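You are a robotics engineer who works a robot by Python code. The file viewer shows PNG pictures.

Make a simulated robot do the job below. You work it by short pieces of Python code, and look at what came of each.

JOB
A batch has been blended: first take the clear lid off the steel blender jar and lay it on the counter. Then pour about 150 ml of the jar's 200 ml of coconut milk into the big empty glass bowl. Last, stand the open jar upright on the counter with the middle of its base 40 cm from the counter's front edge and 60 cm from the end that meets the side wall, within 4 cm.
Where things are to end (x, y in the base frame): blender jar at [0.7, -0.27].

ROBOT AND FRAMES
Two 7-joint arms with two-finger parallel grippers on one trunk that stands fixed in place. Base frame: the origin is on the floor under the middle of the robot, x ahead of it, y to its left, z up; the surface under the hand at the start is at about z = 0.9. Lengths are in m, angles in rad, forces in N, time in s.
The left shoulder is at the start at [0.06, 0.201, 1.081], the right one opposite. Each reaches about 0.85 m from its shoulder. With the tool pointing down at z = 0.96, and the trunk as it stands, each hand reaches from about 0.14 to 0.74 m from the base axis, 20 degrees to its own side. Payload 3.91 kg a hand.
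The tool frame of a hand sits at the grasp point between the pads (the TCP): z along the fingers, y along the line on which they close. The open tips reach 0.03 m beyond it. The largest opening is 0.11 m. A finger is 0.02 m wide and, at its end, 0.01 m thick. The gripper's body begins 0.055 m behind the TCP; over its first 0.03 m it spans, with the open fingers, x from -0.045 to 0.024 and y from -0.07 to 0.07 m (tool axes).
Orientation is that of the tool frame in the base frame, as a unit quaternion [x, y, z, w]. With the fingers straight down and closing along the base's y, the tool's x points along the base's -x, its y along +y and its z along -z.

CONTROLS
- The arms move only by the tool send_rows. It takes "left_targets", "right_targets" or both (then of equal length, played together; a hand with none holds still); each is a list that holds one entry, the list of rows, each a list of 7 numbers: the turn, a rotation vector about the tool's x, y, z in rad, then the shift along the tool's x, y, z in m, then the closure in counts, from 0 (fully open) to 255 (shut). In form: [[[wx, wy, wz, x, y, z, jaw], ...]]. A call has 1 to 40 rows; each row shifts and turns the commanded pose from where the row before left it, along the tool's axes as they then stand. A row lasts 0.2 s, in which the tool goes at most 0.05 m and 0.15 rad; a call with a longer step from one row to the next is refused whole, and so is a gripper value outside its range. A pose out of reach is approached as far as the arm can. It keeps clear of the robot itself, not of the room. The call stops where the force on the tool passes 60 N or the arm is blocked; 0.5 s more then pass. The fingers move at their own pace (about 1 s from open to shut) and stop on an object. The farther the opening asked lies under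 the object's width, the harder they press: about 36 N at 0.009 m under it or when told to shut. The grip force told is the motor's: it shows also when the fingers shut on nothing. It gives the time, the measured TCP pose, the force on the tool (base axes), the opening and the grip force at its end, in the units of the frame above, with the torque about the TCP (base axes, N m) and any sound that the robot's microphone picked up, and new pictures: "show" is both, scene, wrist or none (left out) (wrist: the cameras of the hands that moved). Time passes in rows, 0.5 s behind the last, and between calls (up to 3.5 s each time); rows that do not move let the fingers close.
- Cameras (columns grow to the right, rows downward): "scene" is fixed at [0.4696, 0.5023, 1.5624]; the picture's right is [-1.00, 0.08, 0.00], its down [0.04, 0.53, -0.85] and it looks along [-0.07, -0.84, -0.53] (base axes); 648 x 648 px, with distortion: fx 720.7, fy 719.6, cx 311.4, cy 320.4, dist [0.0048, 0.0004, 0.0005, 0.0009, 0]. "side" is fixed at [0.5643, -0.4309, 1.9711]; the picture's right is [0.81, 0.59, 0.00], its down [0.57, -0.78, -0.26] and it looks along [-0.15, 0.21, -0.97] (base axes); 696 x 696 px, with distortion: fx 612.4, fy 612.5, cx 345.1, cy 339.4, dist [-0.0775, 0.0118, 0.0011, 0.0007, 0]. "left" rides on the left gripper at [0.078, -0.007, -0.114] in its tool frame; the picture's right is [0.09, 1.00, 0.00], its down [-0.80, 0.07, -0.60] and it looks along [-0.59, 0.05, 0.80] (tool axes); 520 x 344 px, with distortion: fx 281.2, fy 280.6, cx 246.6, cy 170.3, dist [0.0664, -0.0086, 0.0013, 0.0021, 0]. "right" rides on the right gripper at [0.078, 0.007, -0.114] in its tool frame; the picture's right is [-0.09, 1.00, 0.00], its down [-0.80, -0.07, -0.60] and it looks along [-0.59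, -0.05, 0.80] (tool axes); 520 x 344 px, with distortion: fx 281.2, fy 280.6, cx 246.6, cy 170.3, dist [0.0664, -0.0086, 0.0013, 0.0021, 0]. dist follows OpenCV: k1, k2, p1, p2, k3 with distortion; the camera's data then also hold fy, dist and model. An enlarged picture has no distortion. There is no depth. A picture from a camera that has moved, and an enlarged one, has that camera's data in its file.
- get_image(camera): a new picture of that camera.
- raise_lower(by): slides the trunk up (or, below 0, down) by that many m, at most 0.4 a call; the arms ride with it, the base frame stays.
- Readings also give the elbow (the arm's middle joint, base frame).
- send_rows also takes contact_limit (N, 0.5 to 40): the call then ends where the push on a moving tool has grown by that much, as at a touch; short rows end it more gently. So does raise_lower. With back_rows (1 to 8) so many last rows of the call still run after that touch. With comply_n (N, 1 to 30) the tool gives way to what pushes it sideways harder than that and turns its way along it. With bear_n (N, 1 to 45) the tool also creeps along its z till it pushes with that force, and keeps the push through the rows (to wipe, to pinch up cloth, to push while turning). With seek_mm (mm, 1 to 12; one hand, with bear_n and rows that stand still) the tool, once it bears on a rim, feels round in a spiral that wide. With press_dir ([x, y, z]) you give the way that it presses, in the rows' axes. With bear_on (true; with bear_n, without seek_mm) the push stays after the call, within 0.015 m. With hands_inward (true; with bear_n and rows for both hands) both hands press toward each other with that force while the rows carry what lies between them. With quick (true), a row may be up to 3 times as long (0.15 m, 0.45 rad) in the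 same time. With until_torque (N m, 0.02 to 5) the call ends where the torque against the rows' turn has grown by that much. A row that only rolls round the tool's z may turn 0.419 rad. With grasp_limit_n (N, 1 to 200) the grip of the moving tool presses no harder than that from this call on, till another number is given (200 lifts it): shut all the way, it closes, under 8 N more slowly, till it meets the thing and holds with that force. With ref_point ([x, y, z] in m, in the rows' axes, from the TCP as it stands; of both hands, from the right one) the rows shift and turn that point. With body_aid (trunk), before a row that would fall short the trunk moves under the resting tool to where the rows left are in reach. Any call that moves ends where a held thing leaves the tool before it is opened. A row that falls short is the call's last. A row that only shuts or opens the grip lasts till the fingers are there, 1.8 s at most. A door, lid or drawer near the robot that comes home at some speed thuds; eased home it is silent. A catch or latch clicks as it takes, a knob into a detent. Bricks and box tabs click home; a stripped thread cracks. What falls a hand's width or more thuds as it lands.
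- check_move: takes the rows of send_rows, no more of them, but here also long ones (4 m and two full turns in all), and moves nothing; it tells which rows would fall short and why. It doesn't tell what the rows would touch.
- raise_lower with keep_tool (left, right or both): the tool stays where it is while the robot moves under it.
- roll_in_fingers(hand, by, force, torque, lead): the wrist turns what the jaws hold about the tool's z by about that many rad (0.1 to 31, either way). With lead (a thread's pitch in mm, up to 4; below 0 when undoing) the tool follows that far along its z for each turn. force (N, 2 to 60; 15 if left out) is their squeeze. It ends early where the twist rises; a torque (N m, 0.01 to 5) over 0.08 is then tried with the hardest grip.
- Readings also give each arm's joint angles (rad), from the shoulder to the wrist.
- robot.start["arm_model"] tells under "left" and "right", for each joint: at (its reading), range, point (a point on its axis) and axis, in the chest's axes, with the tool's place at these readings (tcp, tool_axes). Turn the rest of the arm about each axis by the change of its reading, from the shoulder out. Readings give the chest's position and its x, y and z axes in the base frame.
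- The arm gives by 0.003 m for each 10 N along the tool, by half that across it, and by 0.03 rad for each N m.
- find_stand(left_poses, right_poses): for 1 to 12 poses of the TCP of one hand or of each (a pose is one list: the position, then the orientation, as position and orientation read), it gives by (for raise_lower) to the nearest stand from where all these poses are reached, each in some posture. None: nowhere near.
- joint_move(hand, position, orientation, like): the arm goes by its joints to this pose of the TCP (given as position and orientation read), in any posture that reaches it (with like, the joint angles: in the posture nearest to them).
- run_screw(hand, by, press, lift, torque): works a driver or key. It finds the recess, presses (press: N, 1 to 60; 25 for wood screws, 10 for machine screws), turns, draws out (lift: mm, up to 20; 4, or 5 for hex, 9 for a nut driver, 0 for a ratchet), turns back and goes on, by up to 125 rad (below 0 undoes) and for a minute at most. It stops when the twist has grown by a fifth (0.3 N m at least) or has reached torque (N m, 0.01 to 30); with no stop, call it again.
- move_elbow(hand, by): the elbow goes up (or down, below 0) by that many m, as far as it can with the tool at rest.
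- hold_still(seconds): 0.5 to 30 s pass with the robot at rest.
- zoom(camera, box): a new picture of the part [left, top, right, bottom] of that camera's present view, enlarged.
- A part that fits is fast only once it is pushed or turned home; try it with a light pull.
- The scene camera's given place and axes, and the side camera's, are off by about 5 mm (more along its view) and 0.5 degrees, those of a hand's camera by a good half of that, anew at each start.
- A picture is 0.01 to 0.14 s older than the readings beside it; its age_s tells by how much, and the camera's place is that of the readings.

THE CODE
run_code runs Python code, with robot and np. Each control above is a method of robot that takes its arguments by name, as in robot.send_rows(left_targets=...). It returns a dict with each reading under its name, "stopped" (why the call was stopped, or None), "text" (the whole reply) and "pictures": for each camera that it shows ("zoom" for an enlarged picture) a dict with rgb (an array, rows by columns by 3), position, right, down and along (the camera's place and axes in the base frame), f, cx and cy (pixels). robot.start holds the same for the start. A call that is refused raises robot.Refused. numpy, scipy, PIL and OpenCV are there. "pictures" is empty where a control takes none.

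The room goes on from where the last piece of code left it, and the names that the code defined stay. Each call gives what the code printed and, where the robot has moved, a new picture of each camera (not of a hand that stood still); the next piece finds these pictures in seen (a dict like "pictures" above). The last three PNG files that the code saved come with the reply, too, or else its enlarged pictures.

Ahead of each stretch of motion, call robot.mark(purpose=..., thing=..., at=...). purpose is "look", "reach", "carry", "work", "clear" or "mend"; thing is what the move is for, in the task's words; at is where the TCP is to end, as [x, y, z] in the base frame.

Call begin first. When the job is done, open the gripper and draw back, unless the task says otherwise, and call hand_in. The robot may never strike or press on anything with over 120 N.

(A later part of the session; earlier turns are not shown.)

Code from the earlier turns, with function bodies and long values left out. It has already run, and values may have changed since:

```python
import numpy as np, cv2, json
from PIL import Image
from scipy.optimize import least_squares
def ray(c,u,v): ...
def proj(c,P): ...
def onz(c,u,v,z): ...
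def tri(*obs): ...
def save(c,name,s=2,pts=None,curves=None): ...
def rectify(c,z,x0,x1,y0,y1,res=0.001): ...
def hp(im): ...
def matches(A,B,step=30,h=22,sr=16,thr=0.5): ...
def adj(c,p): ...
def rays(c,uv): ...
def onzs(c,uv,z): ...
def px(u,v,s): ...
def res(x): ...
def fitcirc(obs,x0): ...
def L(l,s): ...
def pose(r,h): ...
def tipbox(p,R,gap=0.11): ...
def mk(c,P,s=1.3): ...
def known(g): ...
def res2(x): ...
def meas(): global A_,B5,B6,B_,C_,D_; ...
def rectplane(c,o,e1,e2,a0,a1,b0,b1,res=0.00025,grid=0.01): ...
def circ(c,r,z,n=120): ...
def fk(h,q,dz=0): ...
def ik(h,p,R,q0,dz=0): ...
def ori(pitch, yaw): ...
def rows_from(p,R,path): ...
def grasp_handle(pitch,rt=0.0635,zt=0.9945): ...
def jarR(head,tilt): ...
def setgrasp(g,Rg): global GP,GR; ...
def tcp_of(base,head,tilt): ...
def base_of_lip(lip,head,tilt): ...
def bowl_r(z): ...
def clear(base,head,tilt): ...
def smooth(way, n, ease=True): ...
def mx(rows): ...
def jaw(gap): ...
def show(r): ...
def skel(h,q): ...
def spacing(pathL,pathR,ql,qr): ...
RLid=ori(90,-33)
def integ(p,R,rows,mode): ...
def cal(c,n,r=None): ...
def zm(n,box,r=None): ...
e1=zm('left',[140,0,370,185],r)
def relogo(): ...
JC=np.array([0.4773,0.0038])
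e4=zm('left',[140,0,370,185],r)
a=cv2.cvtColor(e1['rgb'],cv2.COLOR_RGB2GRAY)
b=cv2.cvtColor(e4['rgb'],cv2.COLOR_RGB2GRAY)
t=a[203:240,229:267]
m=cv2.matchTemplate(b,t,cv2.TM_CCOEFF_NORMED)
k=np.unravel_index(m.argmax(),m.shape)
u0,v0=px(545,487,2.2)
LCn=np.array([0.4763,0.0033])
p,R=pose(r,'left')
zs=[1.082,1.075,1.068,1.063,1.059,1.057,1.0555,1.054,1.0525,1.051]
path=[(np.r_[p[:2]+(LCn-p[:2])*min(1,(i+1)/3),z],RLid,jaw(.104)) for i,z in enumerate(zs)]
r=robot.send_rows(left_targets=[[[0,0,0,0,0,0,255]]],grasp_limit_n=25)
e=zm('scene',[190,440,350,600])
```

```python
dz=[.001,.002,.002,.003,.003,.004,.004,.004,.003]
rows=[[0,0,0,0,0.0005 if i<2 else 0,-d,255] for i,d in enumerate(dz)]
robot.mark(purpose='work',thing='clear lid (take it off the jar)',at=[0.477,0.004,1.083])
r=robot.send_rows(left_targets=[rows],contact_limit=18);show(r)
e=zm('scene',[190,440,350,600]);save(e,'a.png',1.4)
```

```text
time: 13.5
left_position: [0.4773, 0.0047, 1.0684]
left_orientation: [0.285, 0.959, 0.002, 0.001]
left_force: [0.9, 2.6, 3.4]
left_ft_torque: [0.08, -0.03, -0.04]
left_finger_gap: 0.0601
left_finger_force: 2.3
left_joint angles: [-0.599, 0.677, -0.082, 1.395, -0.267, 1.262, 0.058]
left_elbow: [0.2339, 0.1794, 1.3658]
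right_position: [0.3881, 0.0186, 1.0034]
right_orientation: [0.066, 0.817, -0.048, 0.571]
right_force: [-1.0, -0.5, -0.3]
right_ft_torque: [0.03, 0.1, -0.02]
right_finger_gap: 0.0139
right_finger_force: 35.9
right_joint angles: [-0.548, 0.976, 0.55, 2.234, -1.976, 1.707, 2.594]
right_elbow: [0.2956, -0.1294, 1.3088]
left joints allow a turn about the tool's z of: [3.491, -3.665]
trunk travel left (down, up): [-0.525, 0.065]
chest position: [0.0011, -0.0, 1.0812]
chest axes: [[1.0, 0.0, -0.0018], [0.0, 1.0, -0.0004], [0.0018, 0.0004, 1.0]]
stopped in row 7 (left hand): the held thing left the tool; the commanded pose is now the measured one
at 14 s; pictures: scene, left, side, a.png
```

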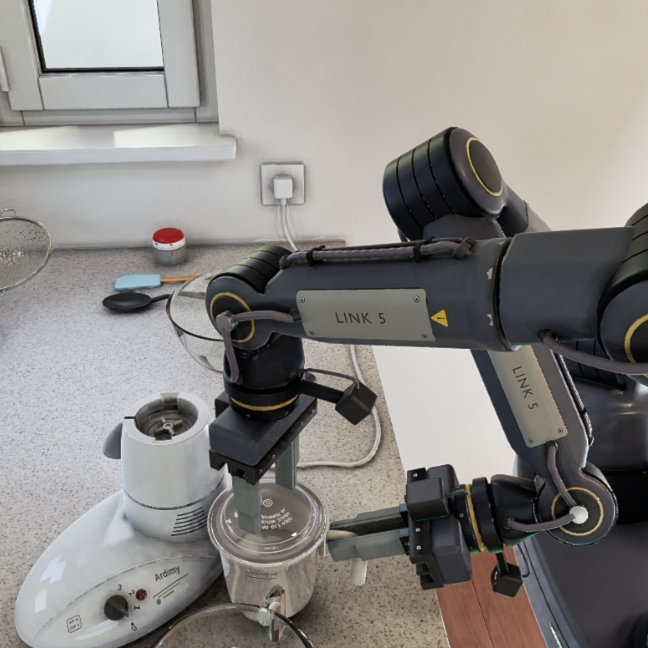

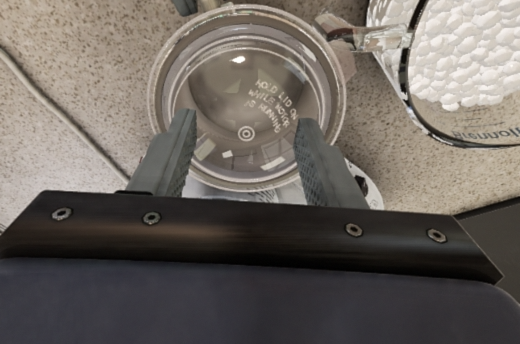

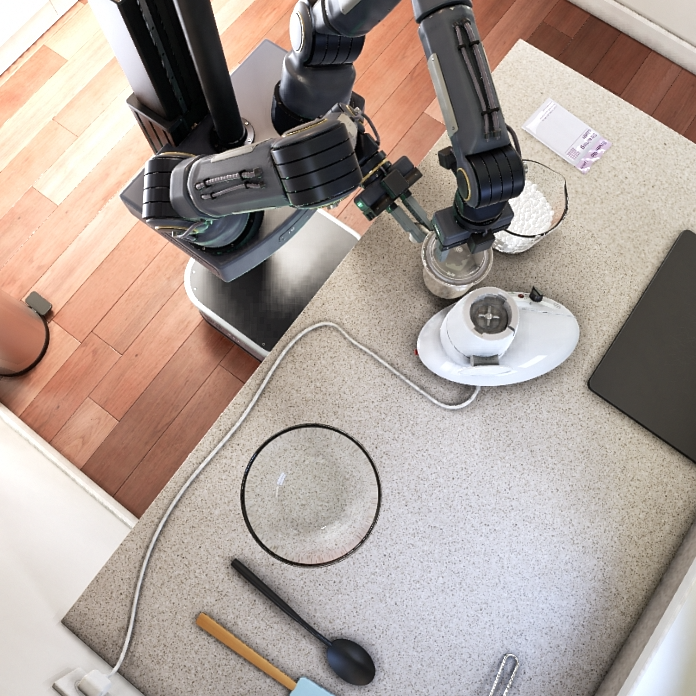

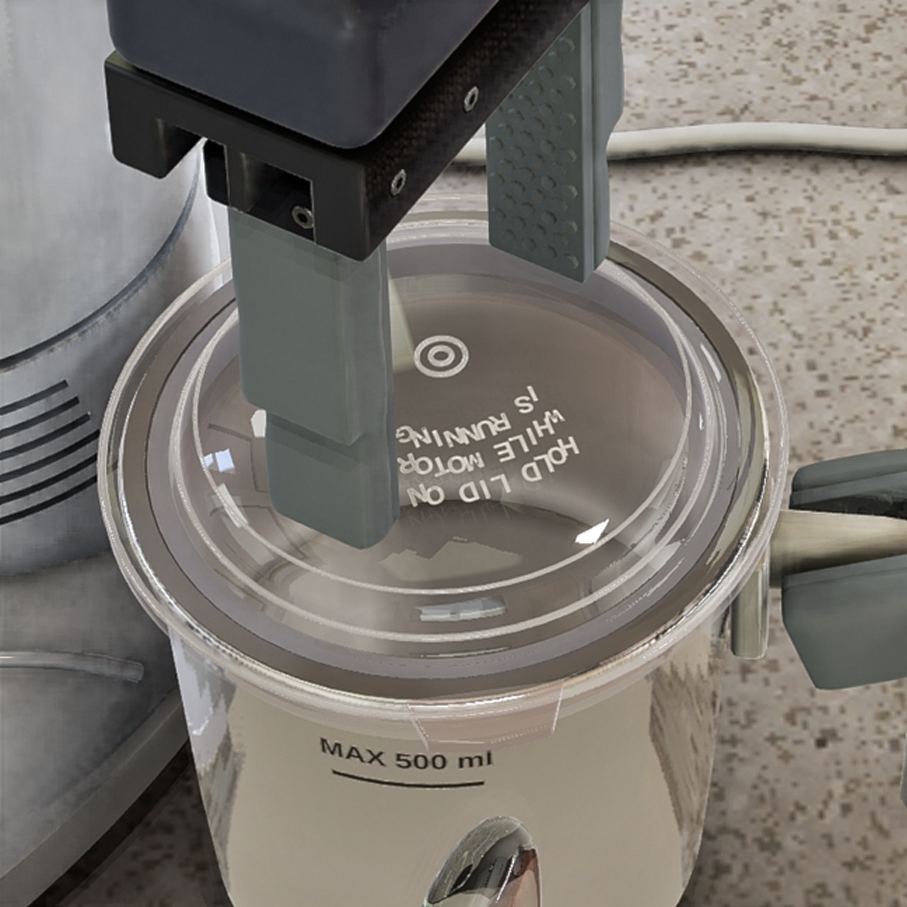

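```python
f1=zm('right',[150,125,237,183],r);f2=zm('right',[275,120,362,178],r)
Image.fromarray(np.vstack([cv2.resize(f['rgb'],None,fx=2,fy=2,interpolation=cv2.INTER_CUBIC) for f in(f1,f2)])).save('a.png')
f3=zm('scene',[225,510,333,618]);save(f3,'b.png',2)
f4=zm('left',[285,5,385,105],r);save(f4,'c.png',2.2)
```

```text
at 16 s; pictures: a.png, b.png, c.png
```

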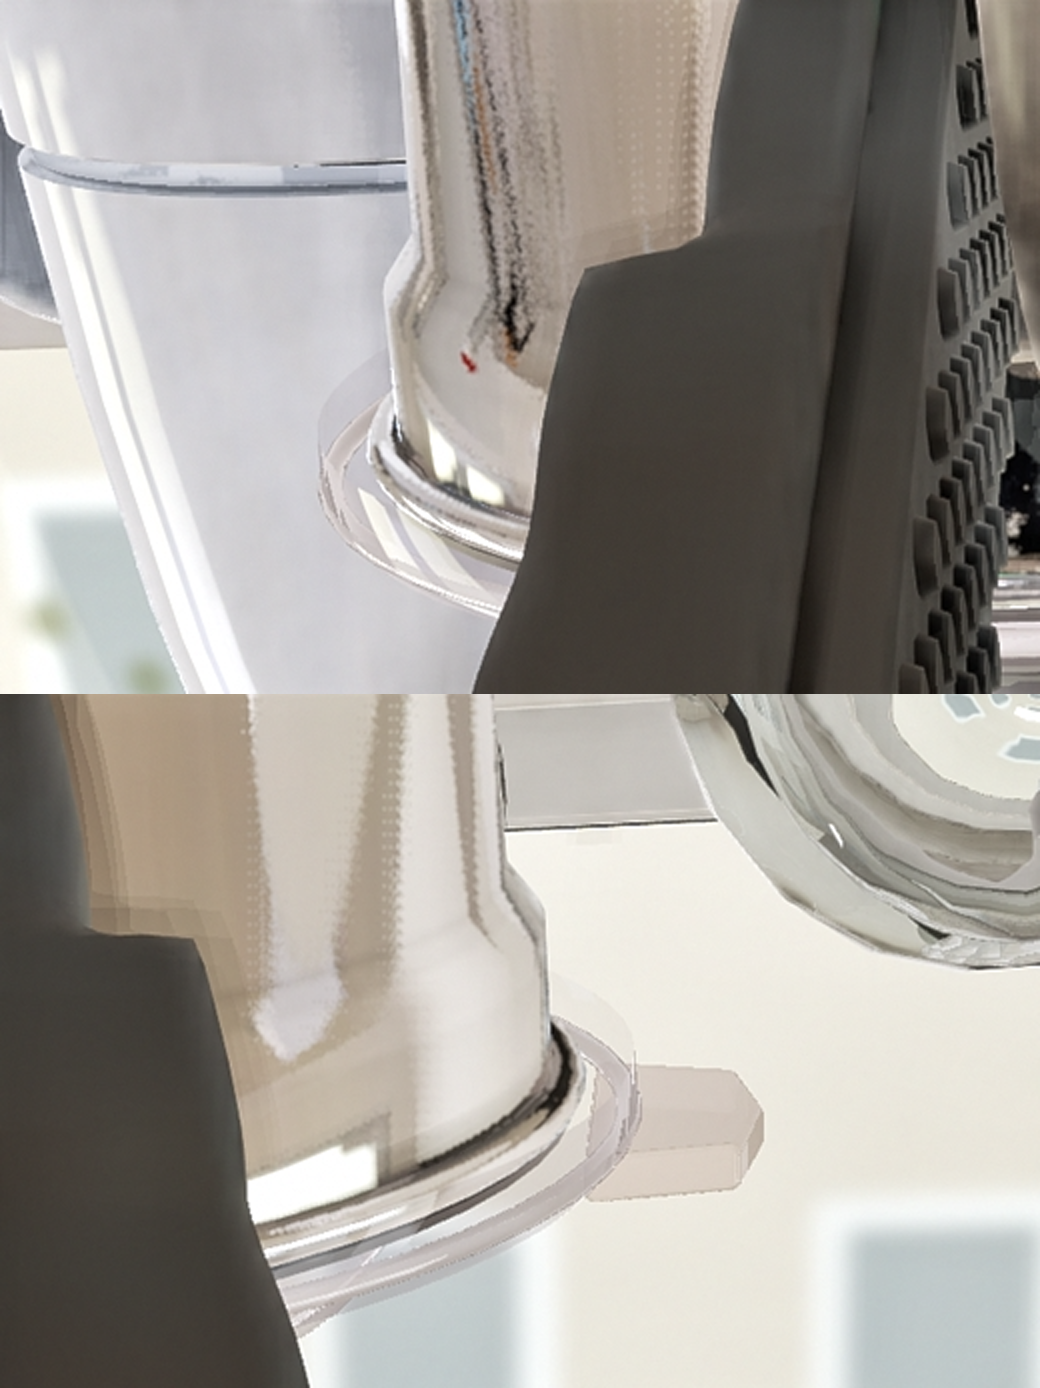

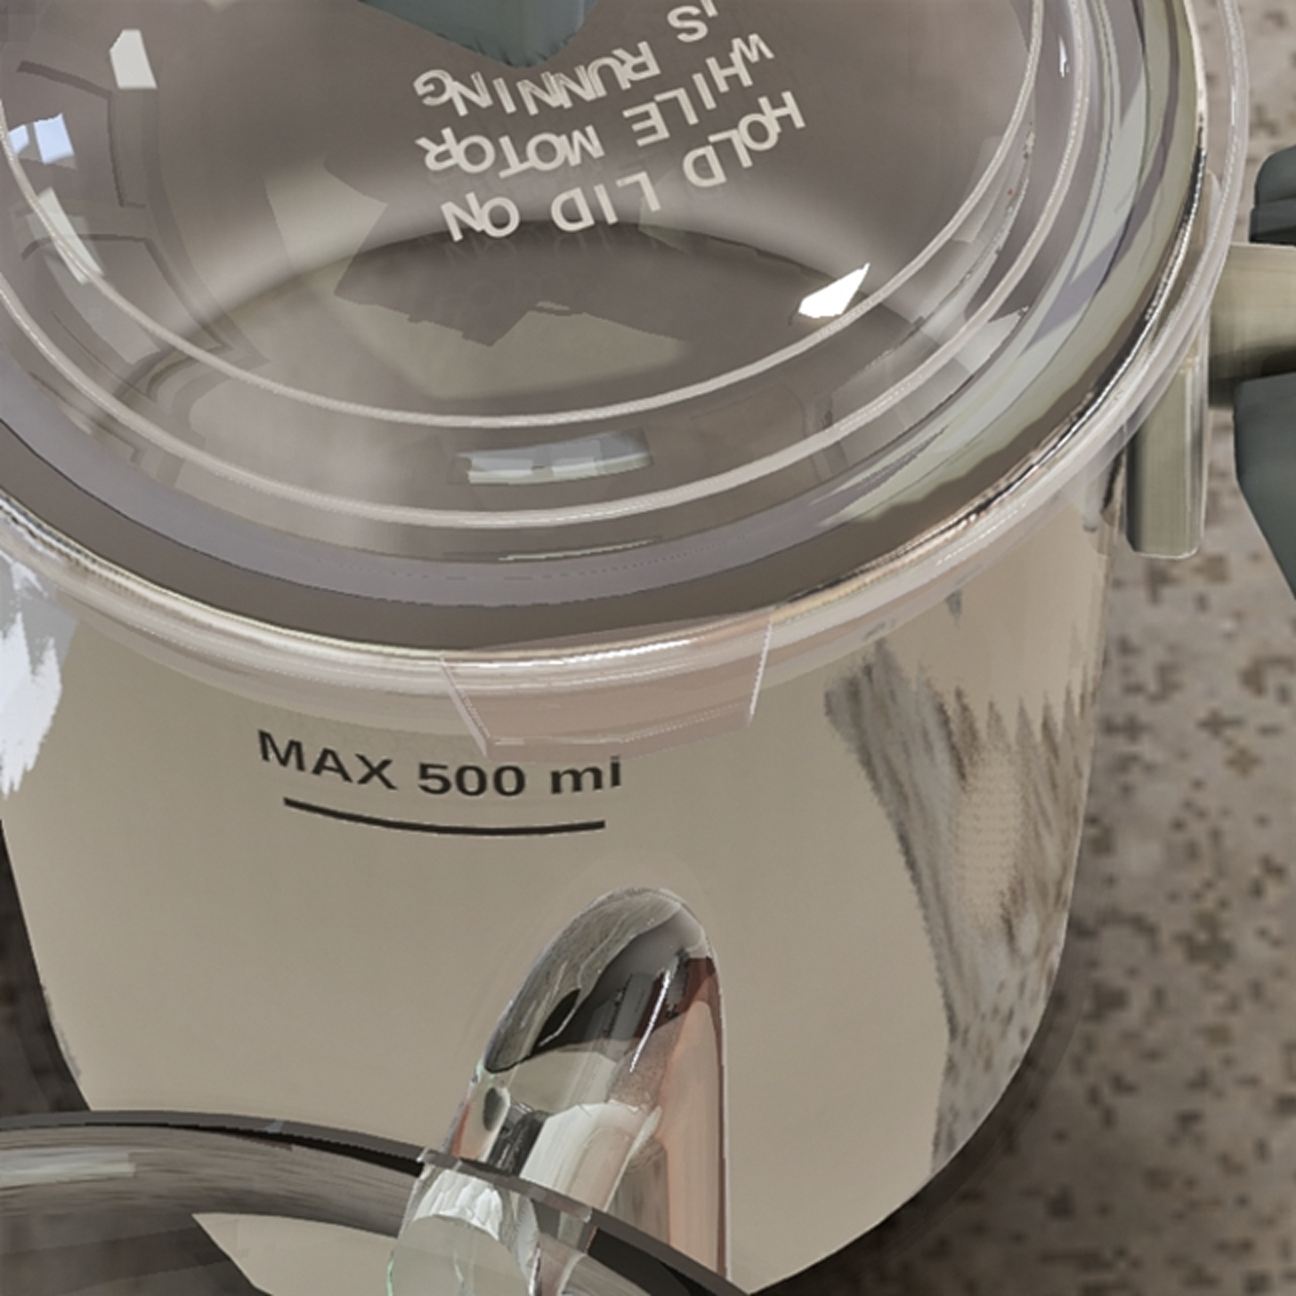

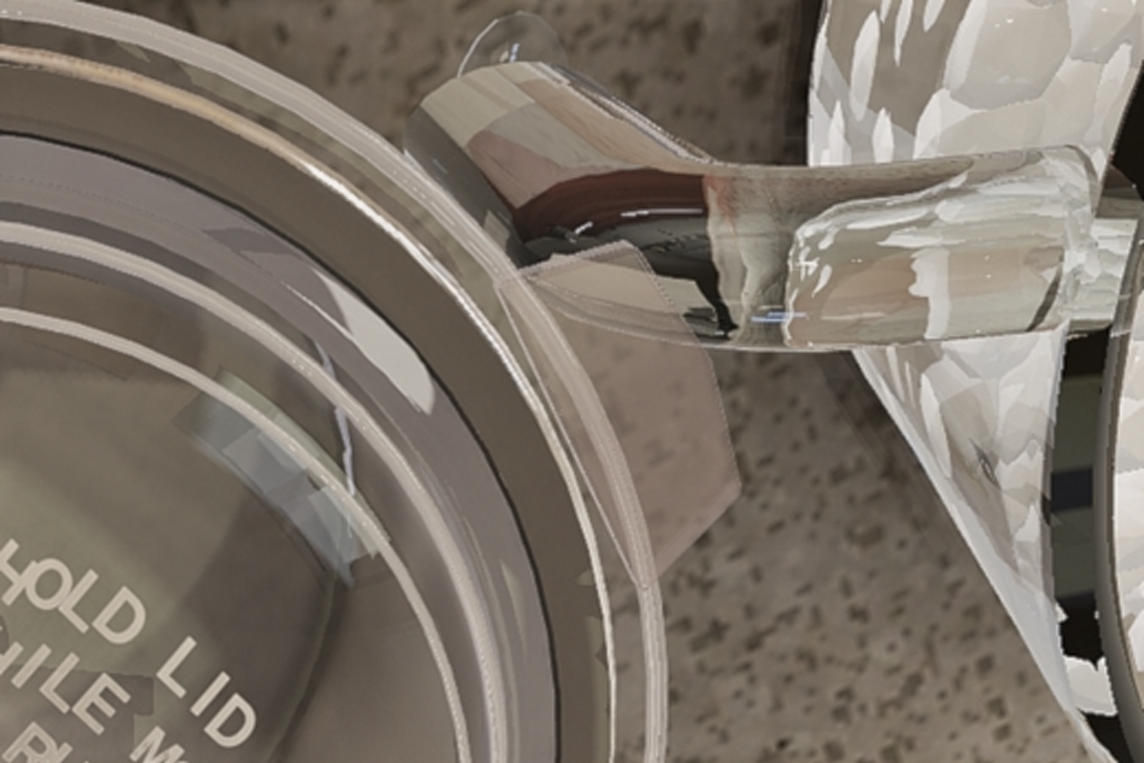

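```python
gi=robot.get_image(camera='left');print(gi.keys());print(gi['text'])
for uv in[(515,275),(645,585),(630,245),(738,497)]:
    P=onz(f4,*px(*uv,2.2),1.0245);d=P[:2]-LCn;print(P.round(4),np.linalg.norm(d).round(4),np.degrees(np.arctan2(d[1],d[0])).round(1))
for uv in[(440,657),(772,625),(487,743),(750,722)]:
    P=onz(f3,*px(*uv,2),1.0245);d=P[:2]-LCn;print(P.round(4),np.linalg.norm(d).round(4),np.degrees(np.arctan2(d[1],d[0])).round(1))
f5=zm('left',[135,0,365,200],r);save(f5,'a.png',2.2,curves=[circ(LCn,.06,1.0235),circ(LCn,.0419,1.0341),circ(LCn,.051,1.012),np.array([[*LCn,1.045]])])
f6=zm('scene',[200,465,335,600]);save(f6,'b.png',1.6,curves=[circ(LCn,.06,1.0235),circ(LCn,.05,1.012),circ(LCn,.05,1.022)])
```

```text
dict_keys(['stopped', 'text', 'taken', 'pictures'])
taken
[0.4588 0.0617 1.0245] 0.0609 106.7
[0.484  0.0632 1.0245] 0.0604 82.7
[0.4606 0.0692 1.0245] 0.0677 103.4
[0.4809 0.0711 1.0245] 0.0679 86.1
[0.4841 0.06   1.0245] 0.0572 82.1
[0.4587 0.0588 1.0245] 0.0582 107.6
[0.4807 0.0682 1.0245] 0.065 86.1
[0.4608 0.0677 1.0245] 0.0662 103.5
at 16 s; pictures: a.png, b.png
```

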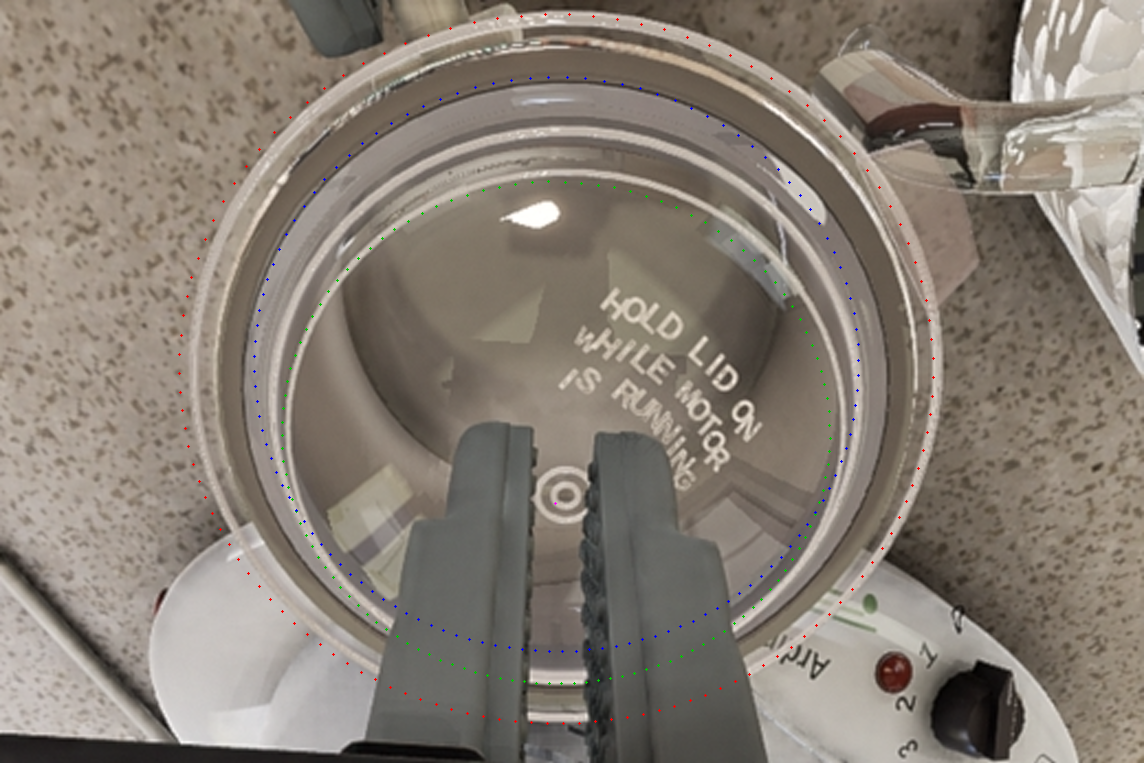

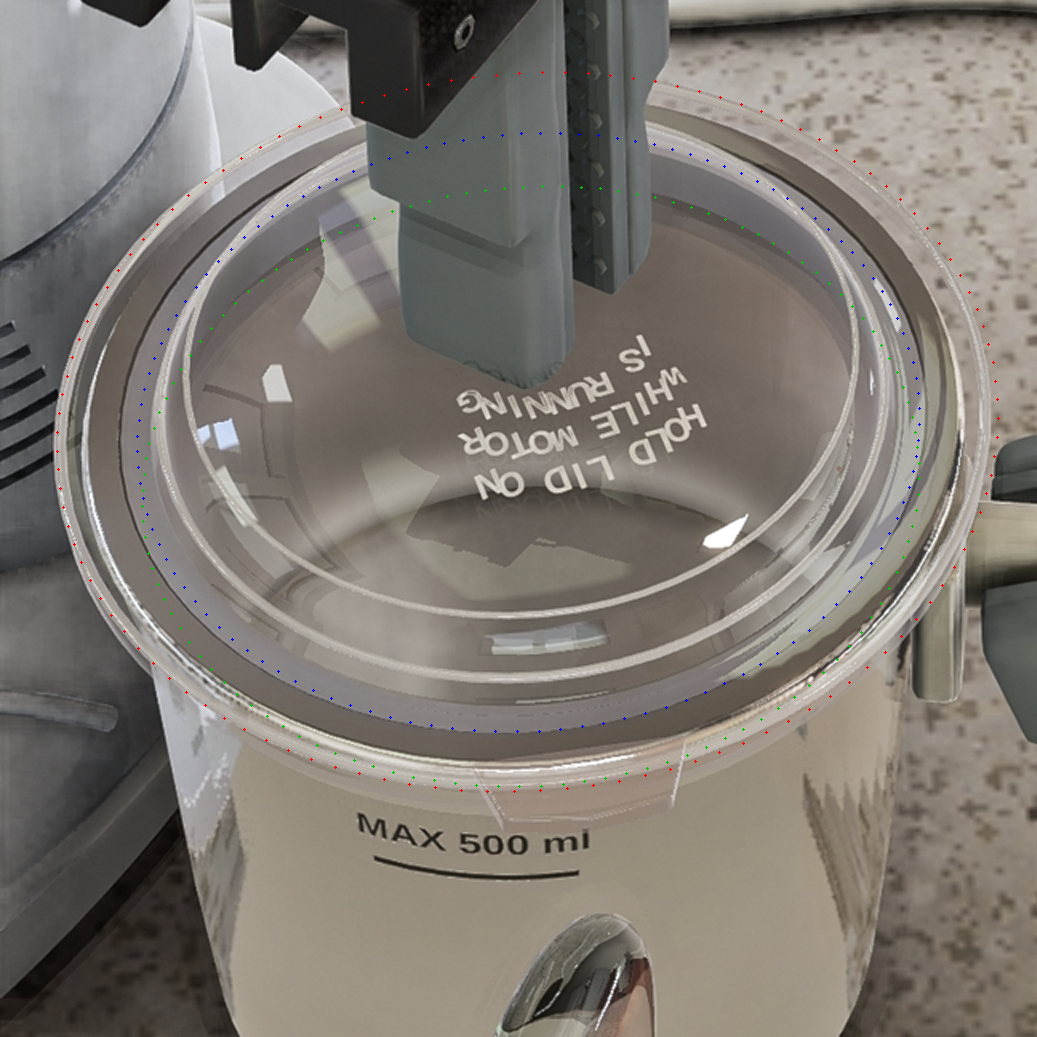

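```python
LCn=np.array([0.4767,0.0035])
RL2=ori(90,-2)
ax=RL2.apply([1,0,0])  # toward the robot
p,R=pose(r,'left')
over=np.r_[LCn,1.063]+ax*0.040
path=smooth([(p,R,0),(p+[-.003,0,.010],ori(90,-30),0),(np.r_[LCn,1.080]+ax*.032,ori(90,-7),0),(over,RL2,0)],12)
qR_=np.array(r['right_joint angles']);pr_,Rr_=pose(r,'right')
print(spacing(path[-1:]+[(over-[0,0,.016],RL2,0)],[(pr_,Rr_,0)]*2,np.array(r['left_joint angles']),qR_))
rows=rows_from(p,R,path);print(mx(rows),[round(x[0][2],4) for x in path])
robot.mark(purpose='mend',thing='clear lid (new grip on its flange)',at=over.round(3).tolist())
r=robot.send_rows(left_targets=[rows]);show(r);print(over)
f5=zm('left',[90,10,410,230],r)
save(f5,'a.png',2.4,curves=[circ(LCn,.06,1.0235),circ(LCn,.0419,1.0341),np.array([[*LCn,1.045]])])
```

```text
[(0.019, 'f+', 'f+'), (0.005, 'f+', 'f+')]
(np.float64(0.01), np.float64(0.064)) [np.float64(1.0697), np.float64(1.0757), np.float64(1.0787), np.float64(1.0792), np.float64(1.0795), np.float64(1.0798), np.float64(1.0799), np.float64(1.08), np.float64(1.0798), np.float64(1.0709), np.float64(1.0644), np.float64(1.063)]
time: 18.3
left_position: [0.4374, 0.0042, 1.0632]
left_orientation: [0.017, 1.0, -0.004, -0.002]
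left_force: [0.5, -1.0, 1.0]
left_ft_torque: [-0.01, 0.01, 0.02]
left_finger_gap: 0.1095
left_finger_force: 0.0
left_joint angles: [-0.716, 0.602, -0.192, 1.555, -0.195, 1.187, 0.604]
left_elbow: [0.205, 0.1797, 1.3868]
right_position: [0.3882, 0.0188, 1.0034]
right_orientation: [0.065, 0.817, -0.045, 0.571]
right_force: [-0.6, 0.5, -0.1]
right_ft_torque: [0.04, 0.06, 0.12]
right_finger_gap: 0.0139
right_finger_force: 35.9
right_joint angles: [-0.548, 0.974, 0.552, 2.234, -1.979, 1.703, 2.594]
right_elbow: [0.3009, -0.1295, 1.3064]
left joints allow a turn about the tool's z of: [4.014, -3.142]
trunk travel left (down, up): [-0.525, 0.065]
chest position: [0.001, -0.0001, 1.0811]
chest axes: [[1.0, 0.0, -0.0018], [0.0, 1.0, -0.0003], [0.0018, 0.0003, 1.0]]
[0.43672437 0.00489598 1.063     ]
at 18 s; pictures: scene, left, side, a.png
```

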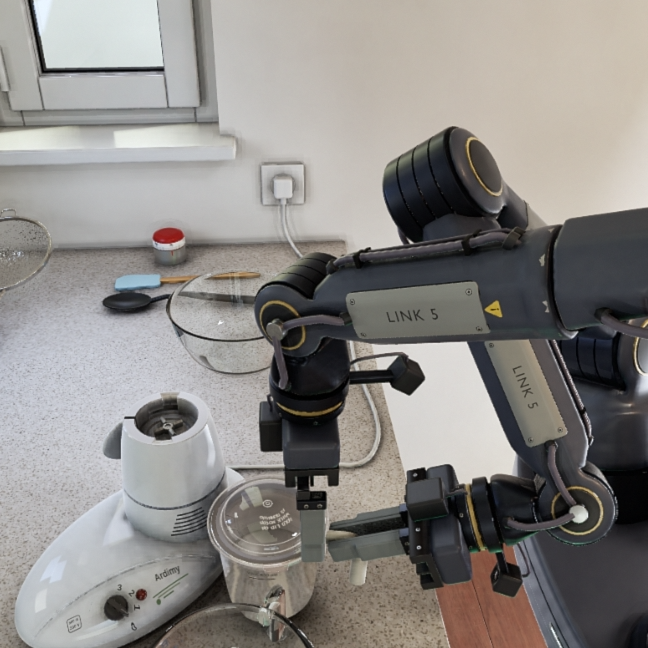

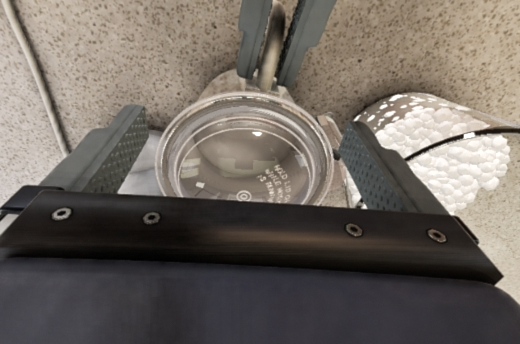

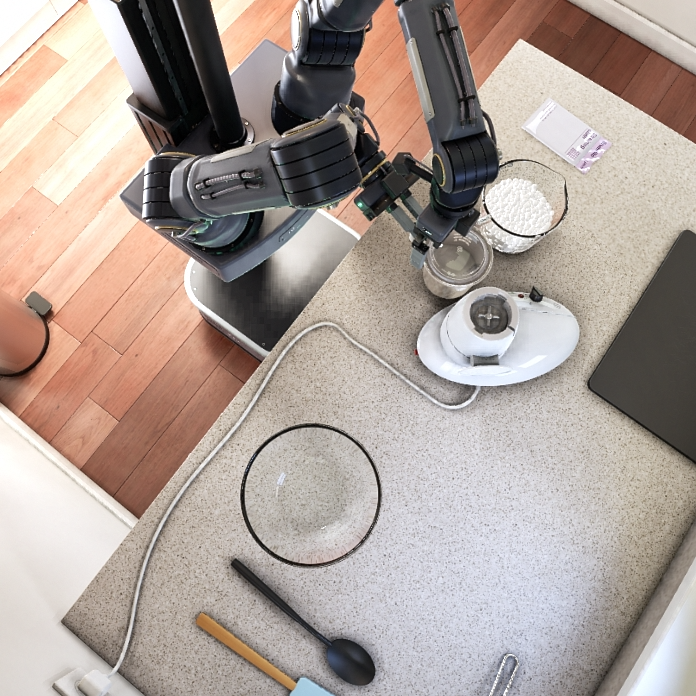

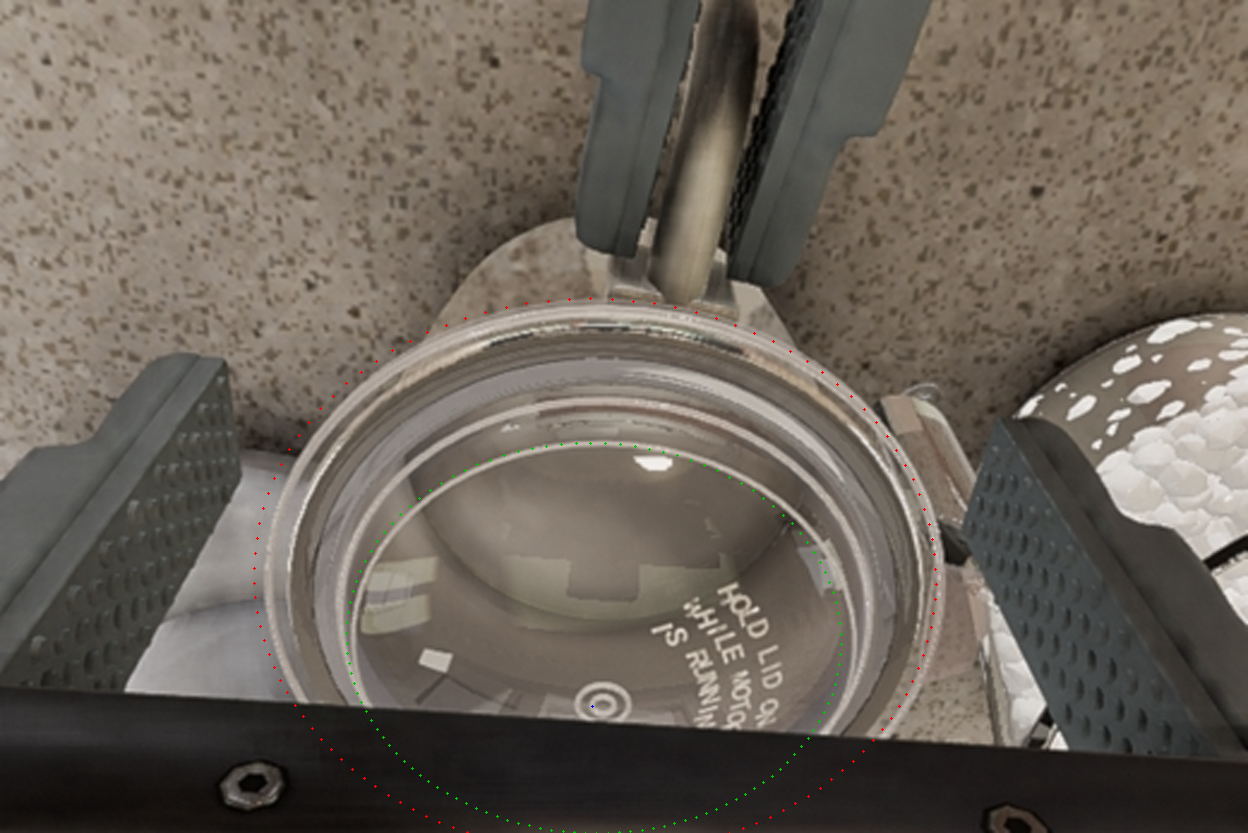

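```python
pts=onzs(f5,L([(266,570),(600,302),(944,570),(400,360),(800,362),(305,440),(890,440),(295,695),(890,725)],2.4),1.0235)
s=least_squares(lambda x:np.linalg.norm(pts[:,:2]-x[:2],axis=1)-x[2],[.477,.004,.06]);print(s.x,s.fun.std(),onz(f5,*px(602,705,2.4),1.045))
LCn=np.array([0.4770,0.0049])
p,R=pose(r,'left')
a=np.r_[LCn,0]
wp=[(.040,1.060),(.040,1.056),(.040,1.052),(.0395,1.0492),(.038,1.048),(.0368,1.048),(.0357,1.048),(.0347,1.048)]
path=[(a+ax*d+[0,0,z],RL2,0) for d,z in wp]
robot.mark(purpose='reach',thing='clear lid (flange)',at=path[-1][0].round(3).tolist())
r=robot.send_rows(left_targets=[rows_from(p,R,path)],contact_limit=2.5);show(r);print(path[-1][0])
f5=zm('left',[90,10,410,230],r)
save(f5,'a.png',2.4,curves=[circ(LCn,.06,1.0235),circ(LCn,.0419,1.0341),np.array([[*LCn,1.045]])])
e=zm('scene',[230,470,370,610]);save(e,'b.png',1.5)
```

```text
[0.47729308 0.00476649 0.05970927] 0.0004009881947203002 [0.47647811 0.00504055 1.045     ]
time: 20.2
left_position: [0.4405, 0.0072, 1.0462]
left_orientation: [0.017, 1.0, 0.001, 0.0]
left_force: [-0.5, -0.1, -0.1]
left_ft_torque: [0.02, 0.02, 0.02]
left_finger_gap: 0.1095
left_finger_force: 0.0
left_joint angles: [-0.707, 0.625, -0.197, 1.576, -0.206, 1.14, 0.604]
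left_elbow: [0.2109, 0.1726, 1.3815]
right_position: [0.3882, 0.0188, 1.0034]
right_orientation: [0.065, 0.817, -0.045, 0.571]
right_force: [-0.7, -0.1, 0.0]
right_ft_torque: [0.11, 0.05, 0.04]
right_finger_gap: 0.0139
right_finger_force: 36.1
right_joint angles: [-0.548, 0.974, 0.552, 2.234, -1.979, 1.703, 2.594]
right_elbow: [0.3009, -0.1295, 1.3064]
left joints allow a turn about the tool's z of: [4.014, -3.142]
trunk travel left (down, up): [-0.525, 0.065]
chest position: [0.0011, -0.0002, 1.0811]
chest axes: [[1.0, 0.0, -0.0018], [0.0, 1.0, -0.0002], [0.0018, 0.0002, 1.0]]
[0.44232114 0.00611101 1.048     ]
at 20 s; pictures: scene, left, side, a.png, b.png
```

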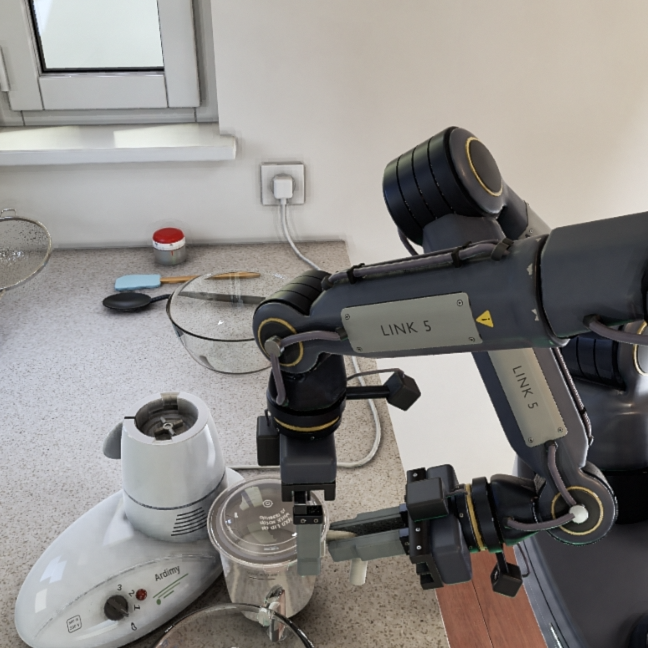

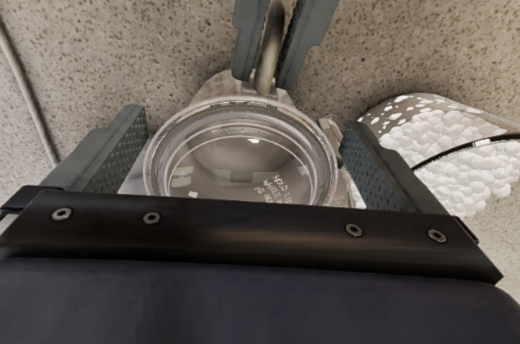

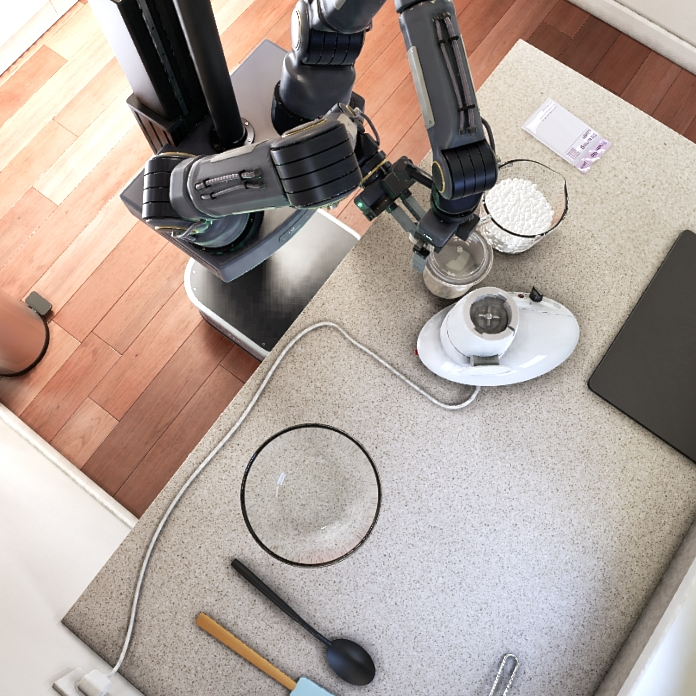

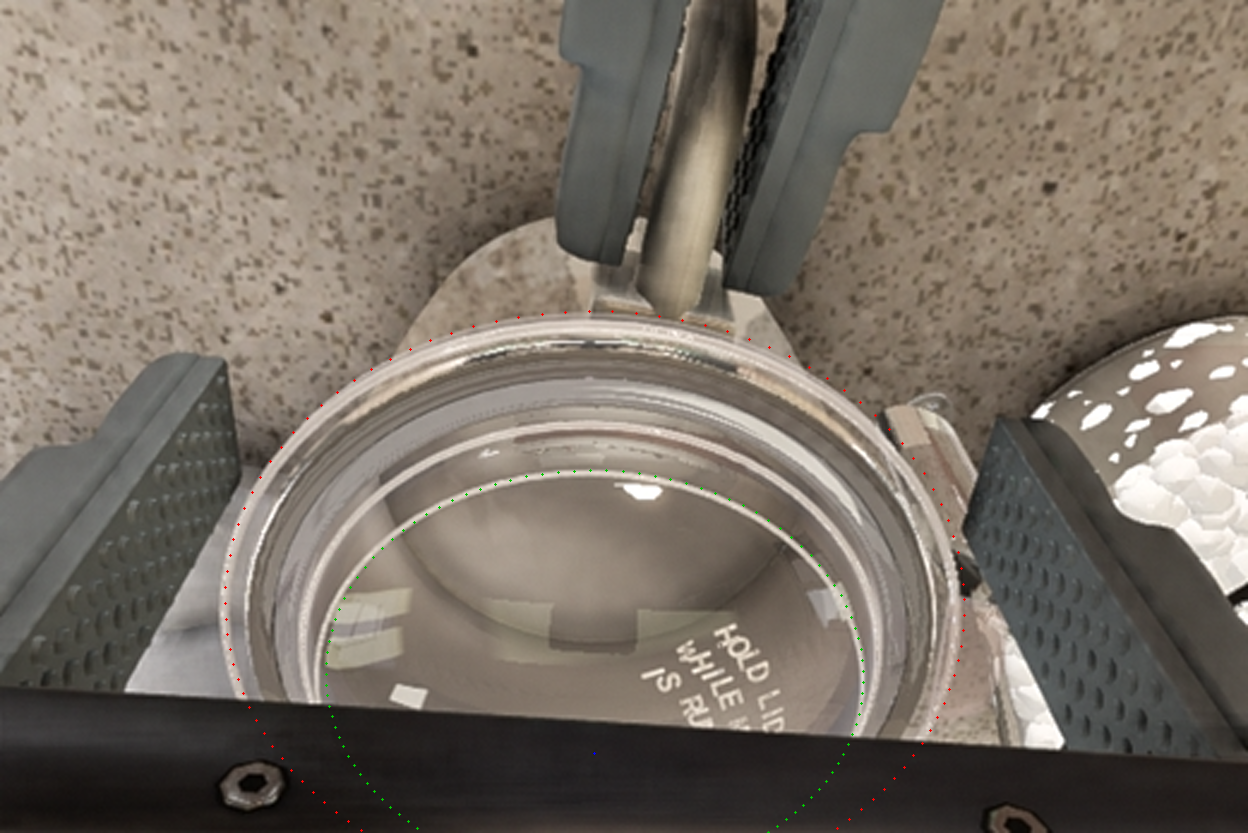

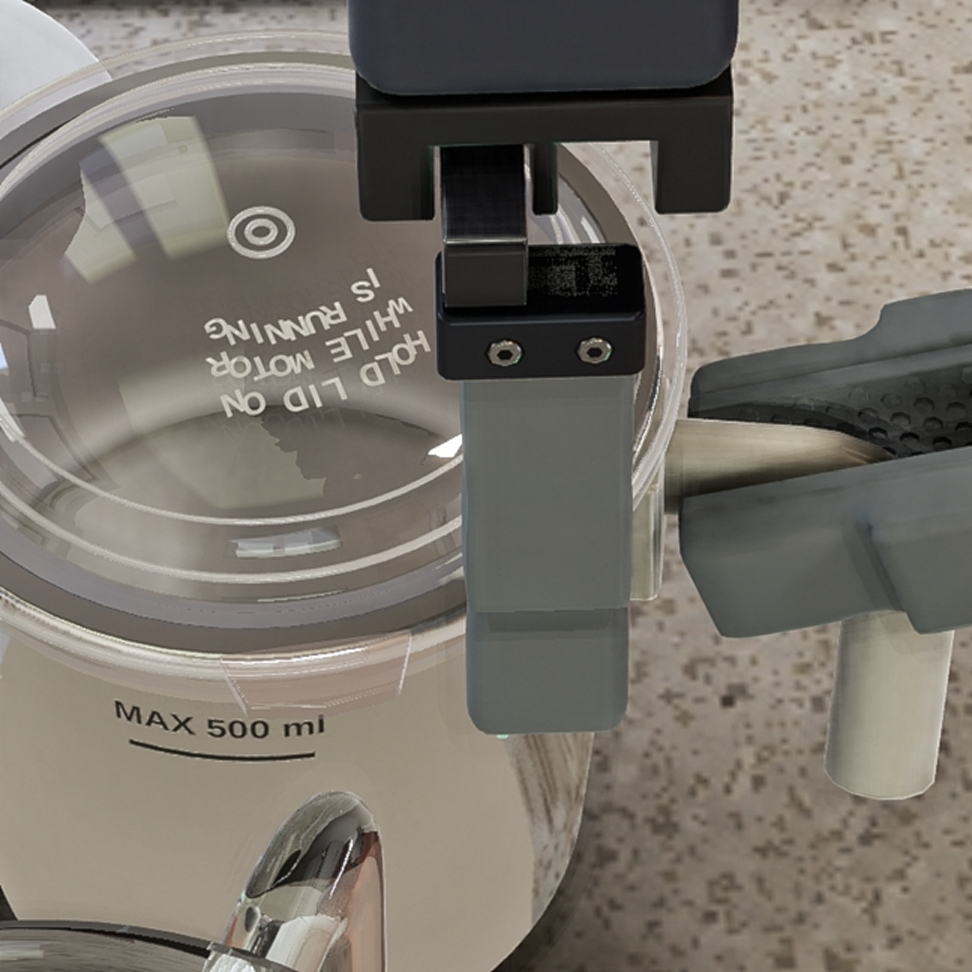

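```python
p,R=pose(r,'left')
d=np.array([.0042,-.0013,.0012])
path=[(p+d*f,R,0) for f in(.35,.7,1.0)]
r=robot.send_rows(left_targets=[rows_from(p,R,path)],contact_limit=2.0);show(r)
f5=zm('left',[90,10,410,230],r)
save(f5,'a.png',2.4)
r2=robot.send_rows(left_targets=[[[0,0,0,0,0,0,255]]],grasp_limit_n=22);show(r2);r=r2
e=zm('scene',[230,470,370,610]);save(e,'b.png',1.5)
```

```text
time: 21.5
left_position: [0.4447, 0.0066, 1.0476]
left_orientation: [0.017, 1.0, 0.001, 0.001]
left_force: [-0.6, 0.2, 0.0]
left_ft_torque: [0.02, -0.04, 0.01]
left_finger_gap: 0.1095
left_finger_force: 0.1
left_joint angles: [-0.703, 0.634, -0.197, 1.559, -0.204, 1.147, 0.6]
left_elbow: [0.2128, 0.1735, 1.3771]
right_position: [0.3884, 0.0187, 1.0034]
right_orientation: [0.066, 0.817, -0.046, 0.571]
right_force: [-0.5, 1.6, 0.2]
right_ft_torque: [0.05, 0.1, -0.01]
right_finger_gap: 0.0139
right_finger_force: 35.4
right_joint angles: [-0.548, 0.974, 0.552, 2.234, -1.977, 1.705, 2.594]
right_elbow: [0.3009, -0.1295, 1.3064]
left joints allow a turn about the tool's z of: [4.014, -3.142]
trunk travel left (down, up): [-0.525, 0.065]
chest position: [0.0011, -0.0002, 1.0812]
chest axes: [[1.0, 0.0, -0.0018], [0.0, 1.0, -0.0002], [0.0018, 0.0002, 1.0]]
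stopped in row 3 (left hand): the force on the tool changed by as much as was asked; the commanded pose now lies on the row's line, as far along as the tool got
time: 22.4
left_position: [0.4449, 0.0068, 1.0479]
left_orientation: [0.017, 1.0, 0.001, 0.0]
left_force: [2.0, 0.7, -0.3]
left_mean force: [0.6, 0.34, 0.08]
left_ft_torque: [-0.01, -0.07, -0.03]
left_finger_gap: 0.1078
left_finger_force: 21.0
left_joint angles: [-0.703, 0.634, -0.197, 1.557, -0.204, 1.148, 0.6]
left_elbow: [0.2128, 0.1735, 1.3771]
right_position: [0.3883, 0.0186, 1.0034]
right_orientation: [0.065, 0.817, -0.045, 0.571]
right_force: [-1.6, 0.0, 0.2]
right_mean force: [-0.29, 0.74, -0.31]
right_ft_torque: [0.06, 0.03, 0.03]
right_finger_gap: 0.0139
right_finger_force: 36.0
right_joint angles: [-0.548, 0.974, 0.552, 2.234, -1.977, 1.705, 2.595]
right_elbow: [0.3009, -0.1295, 1.3064]
left joints allow a turn about the tool's z of: [4.014, -3.142]
trunk travel left (down, up): [-0.525, 0.065]
chest position: [0.0013, -0.0002, 1.0811]
chest axes: [[1.0, 0.0, -0.002], [0.0, 1.0, -0.0002], [0.002, 0.0002, 1.0]]
at 22 s; pictures: scene, left, side, a.png, b.png
```

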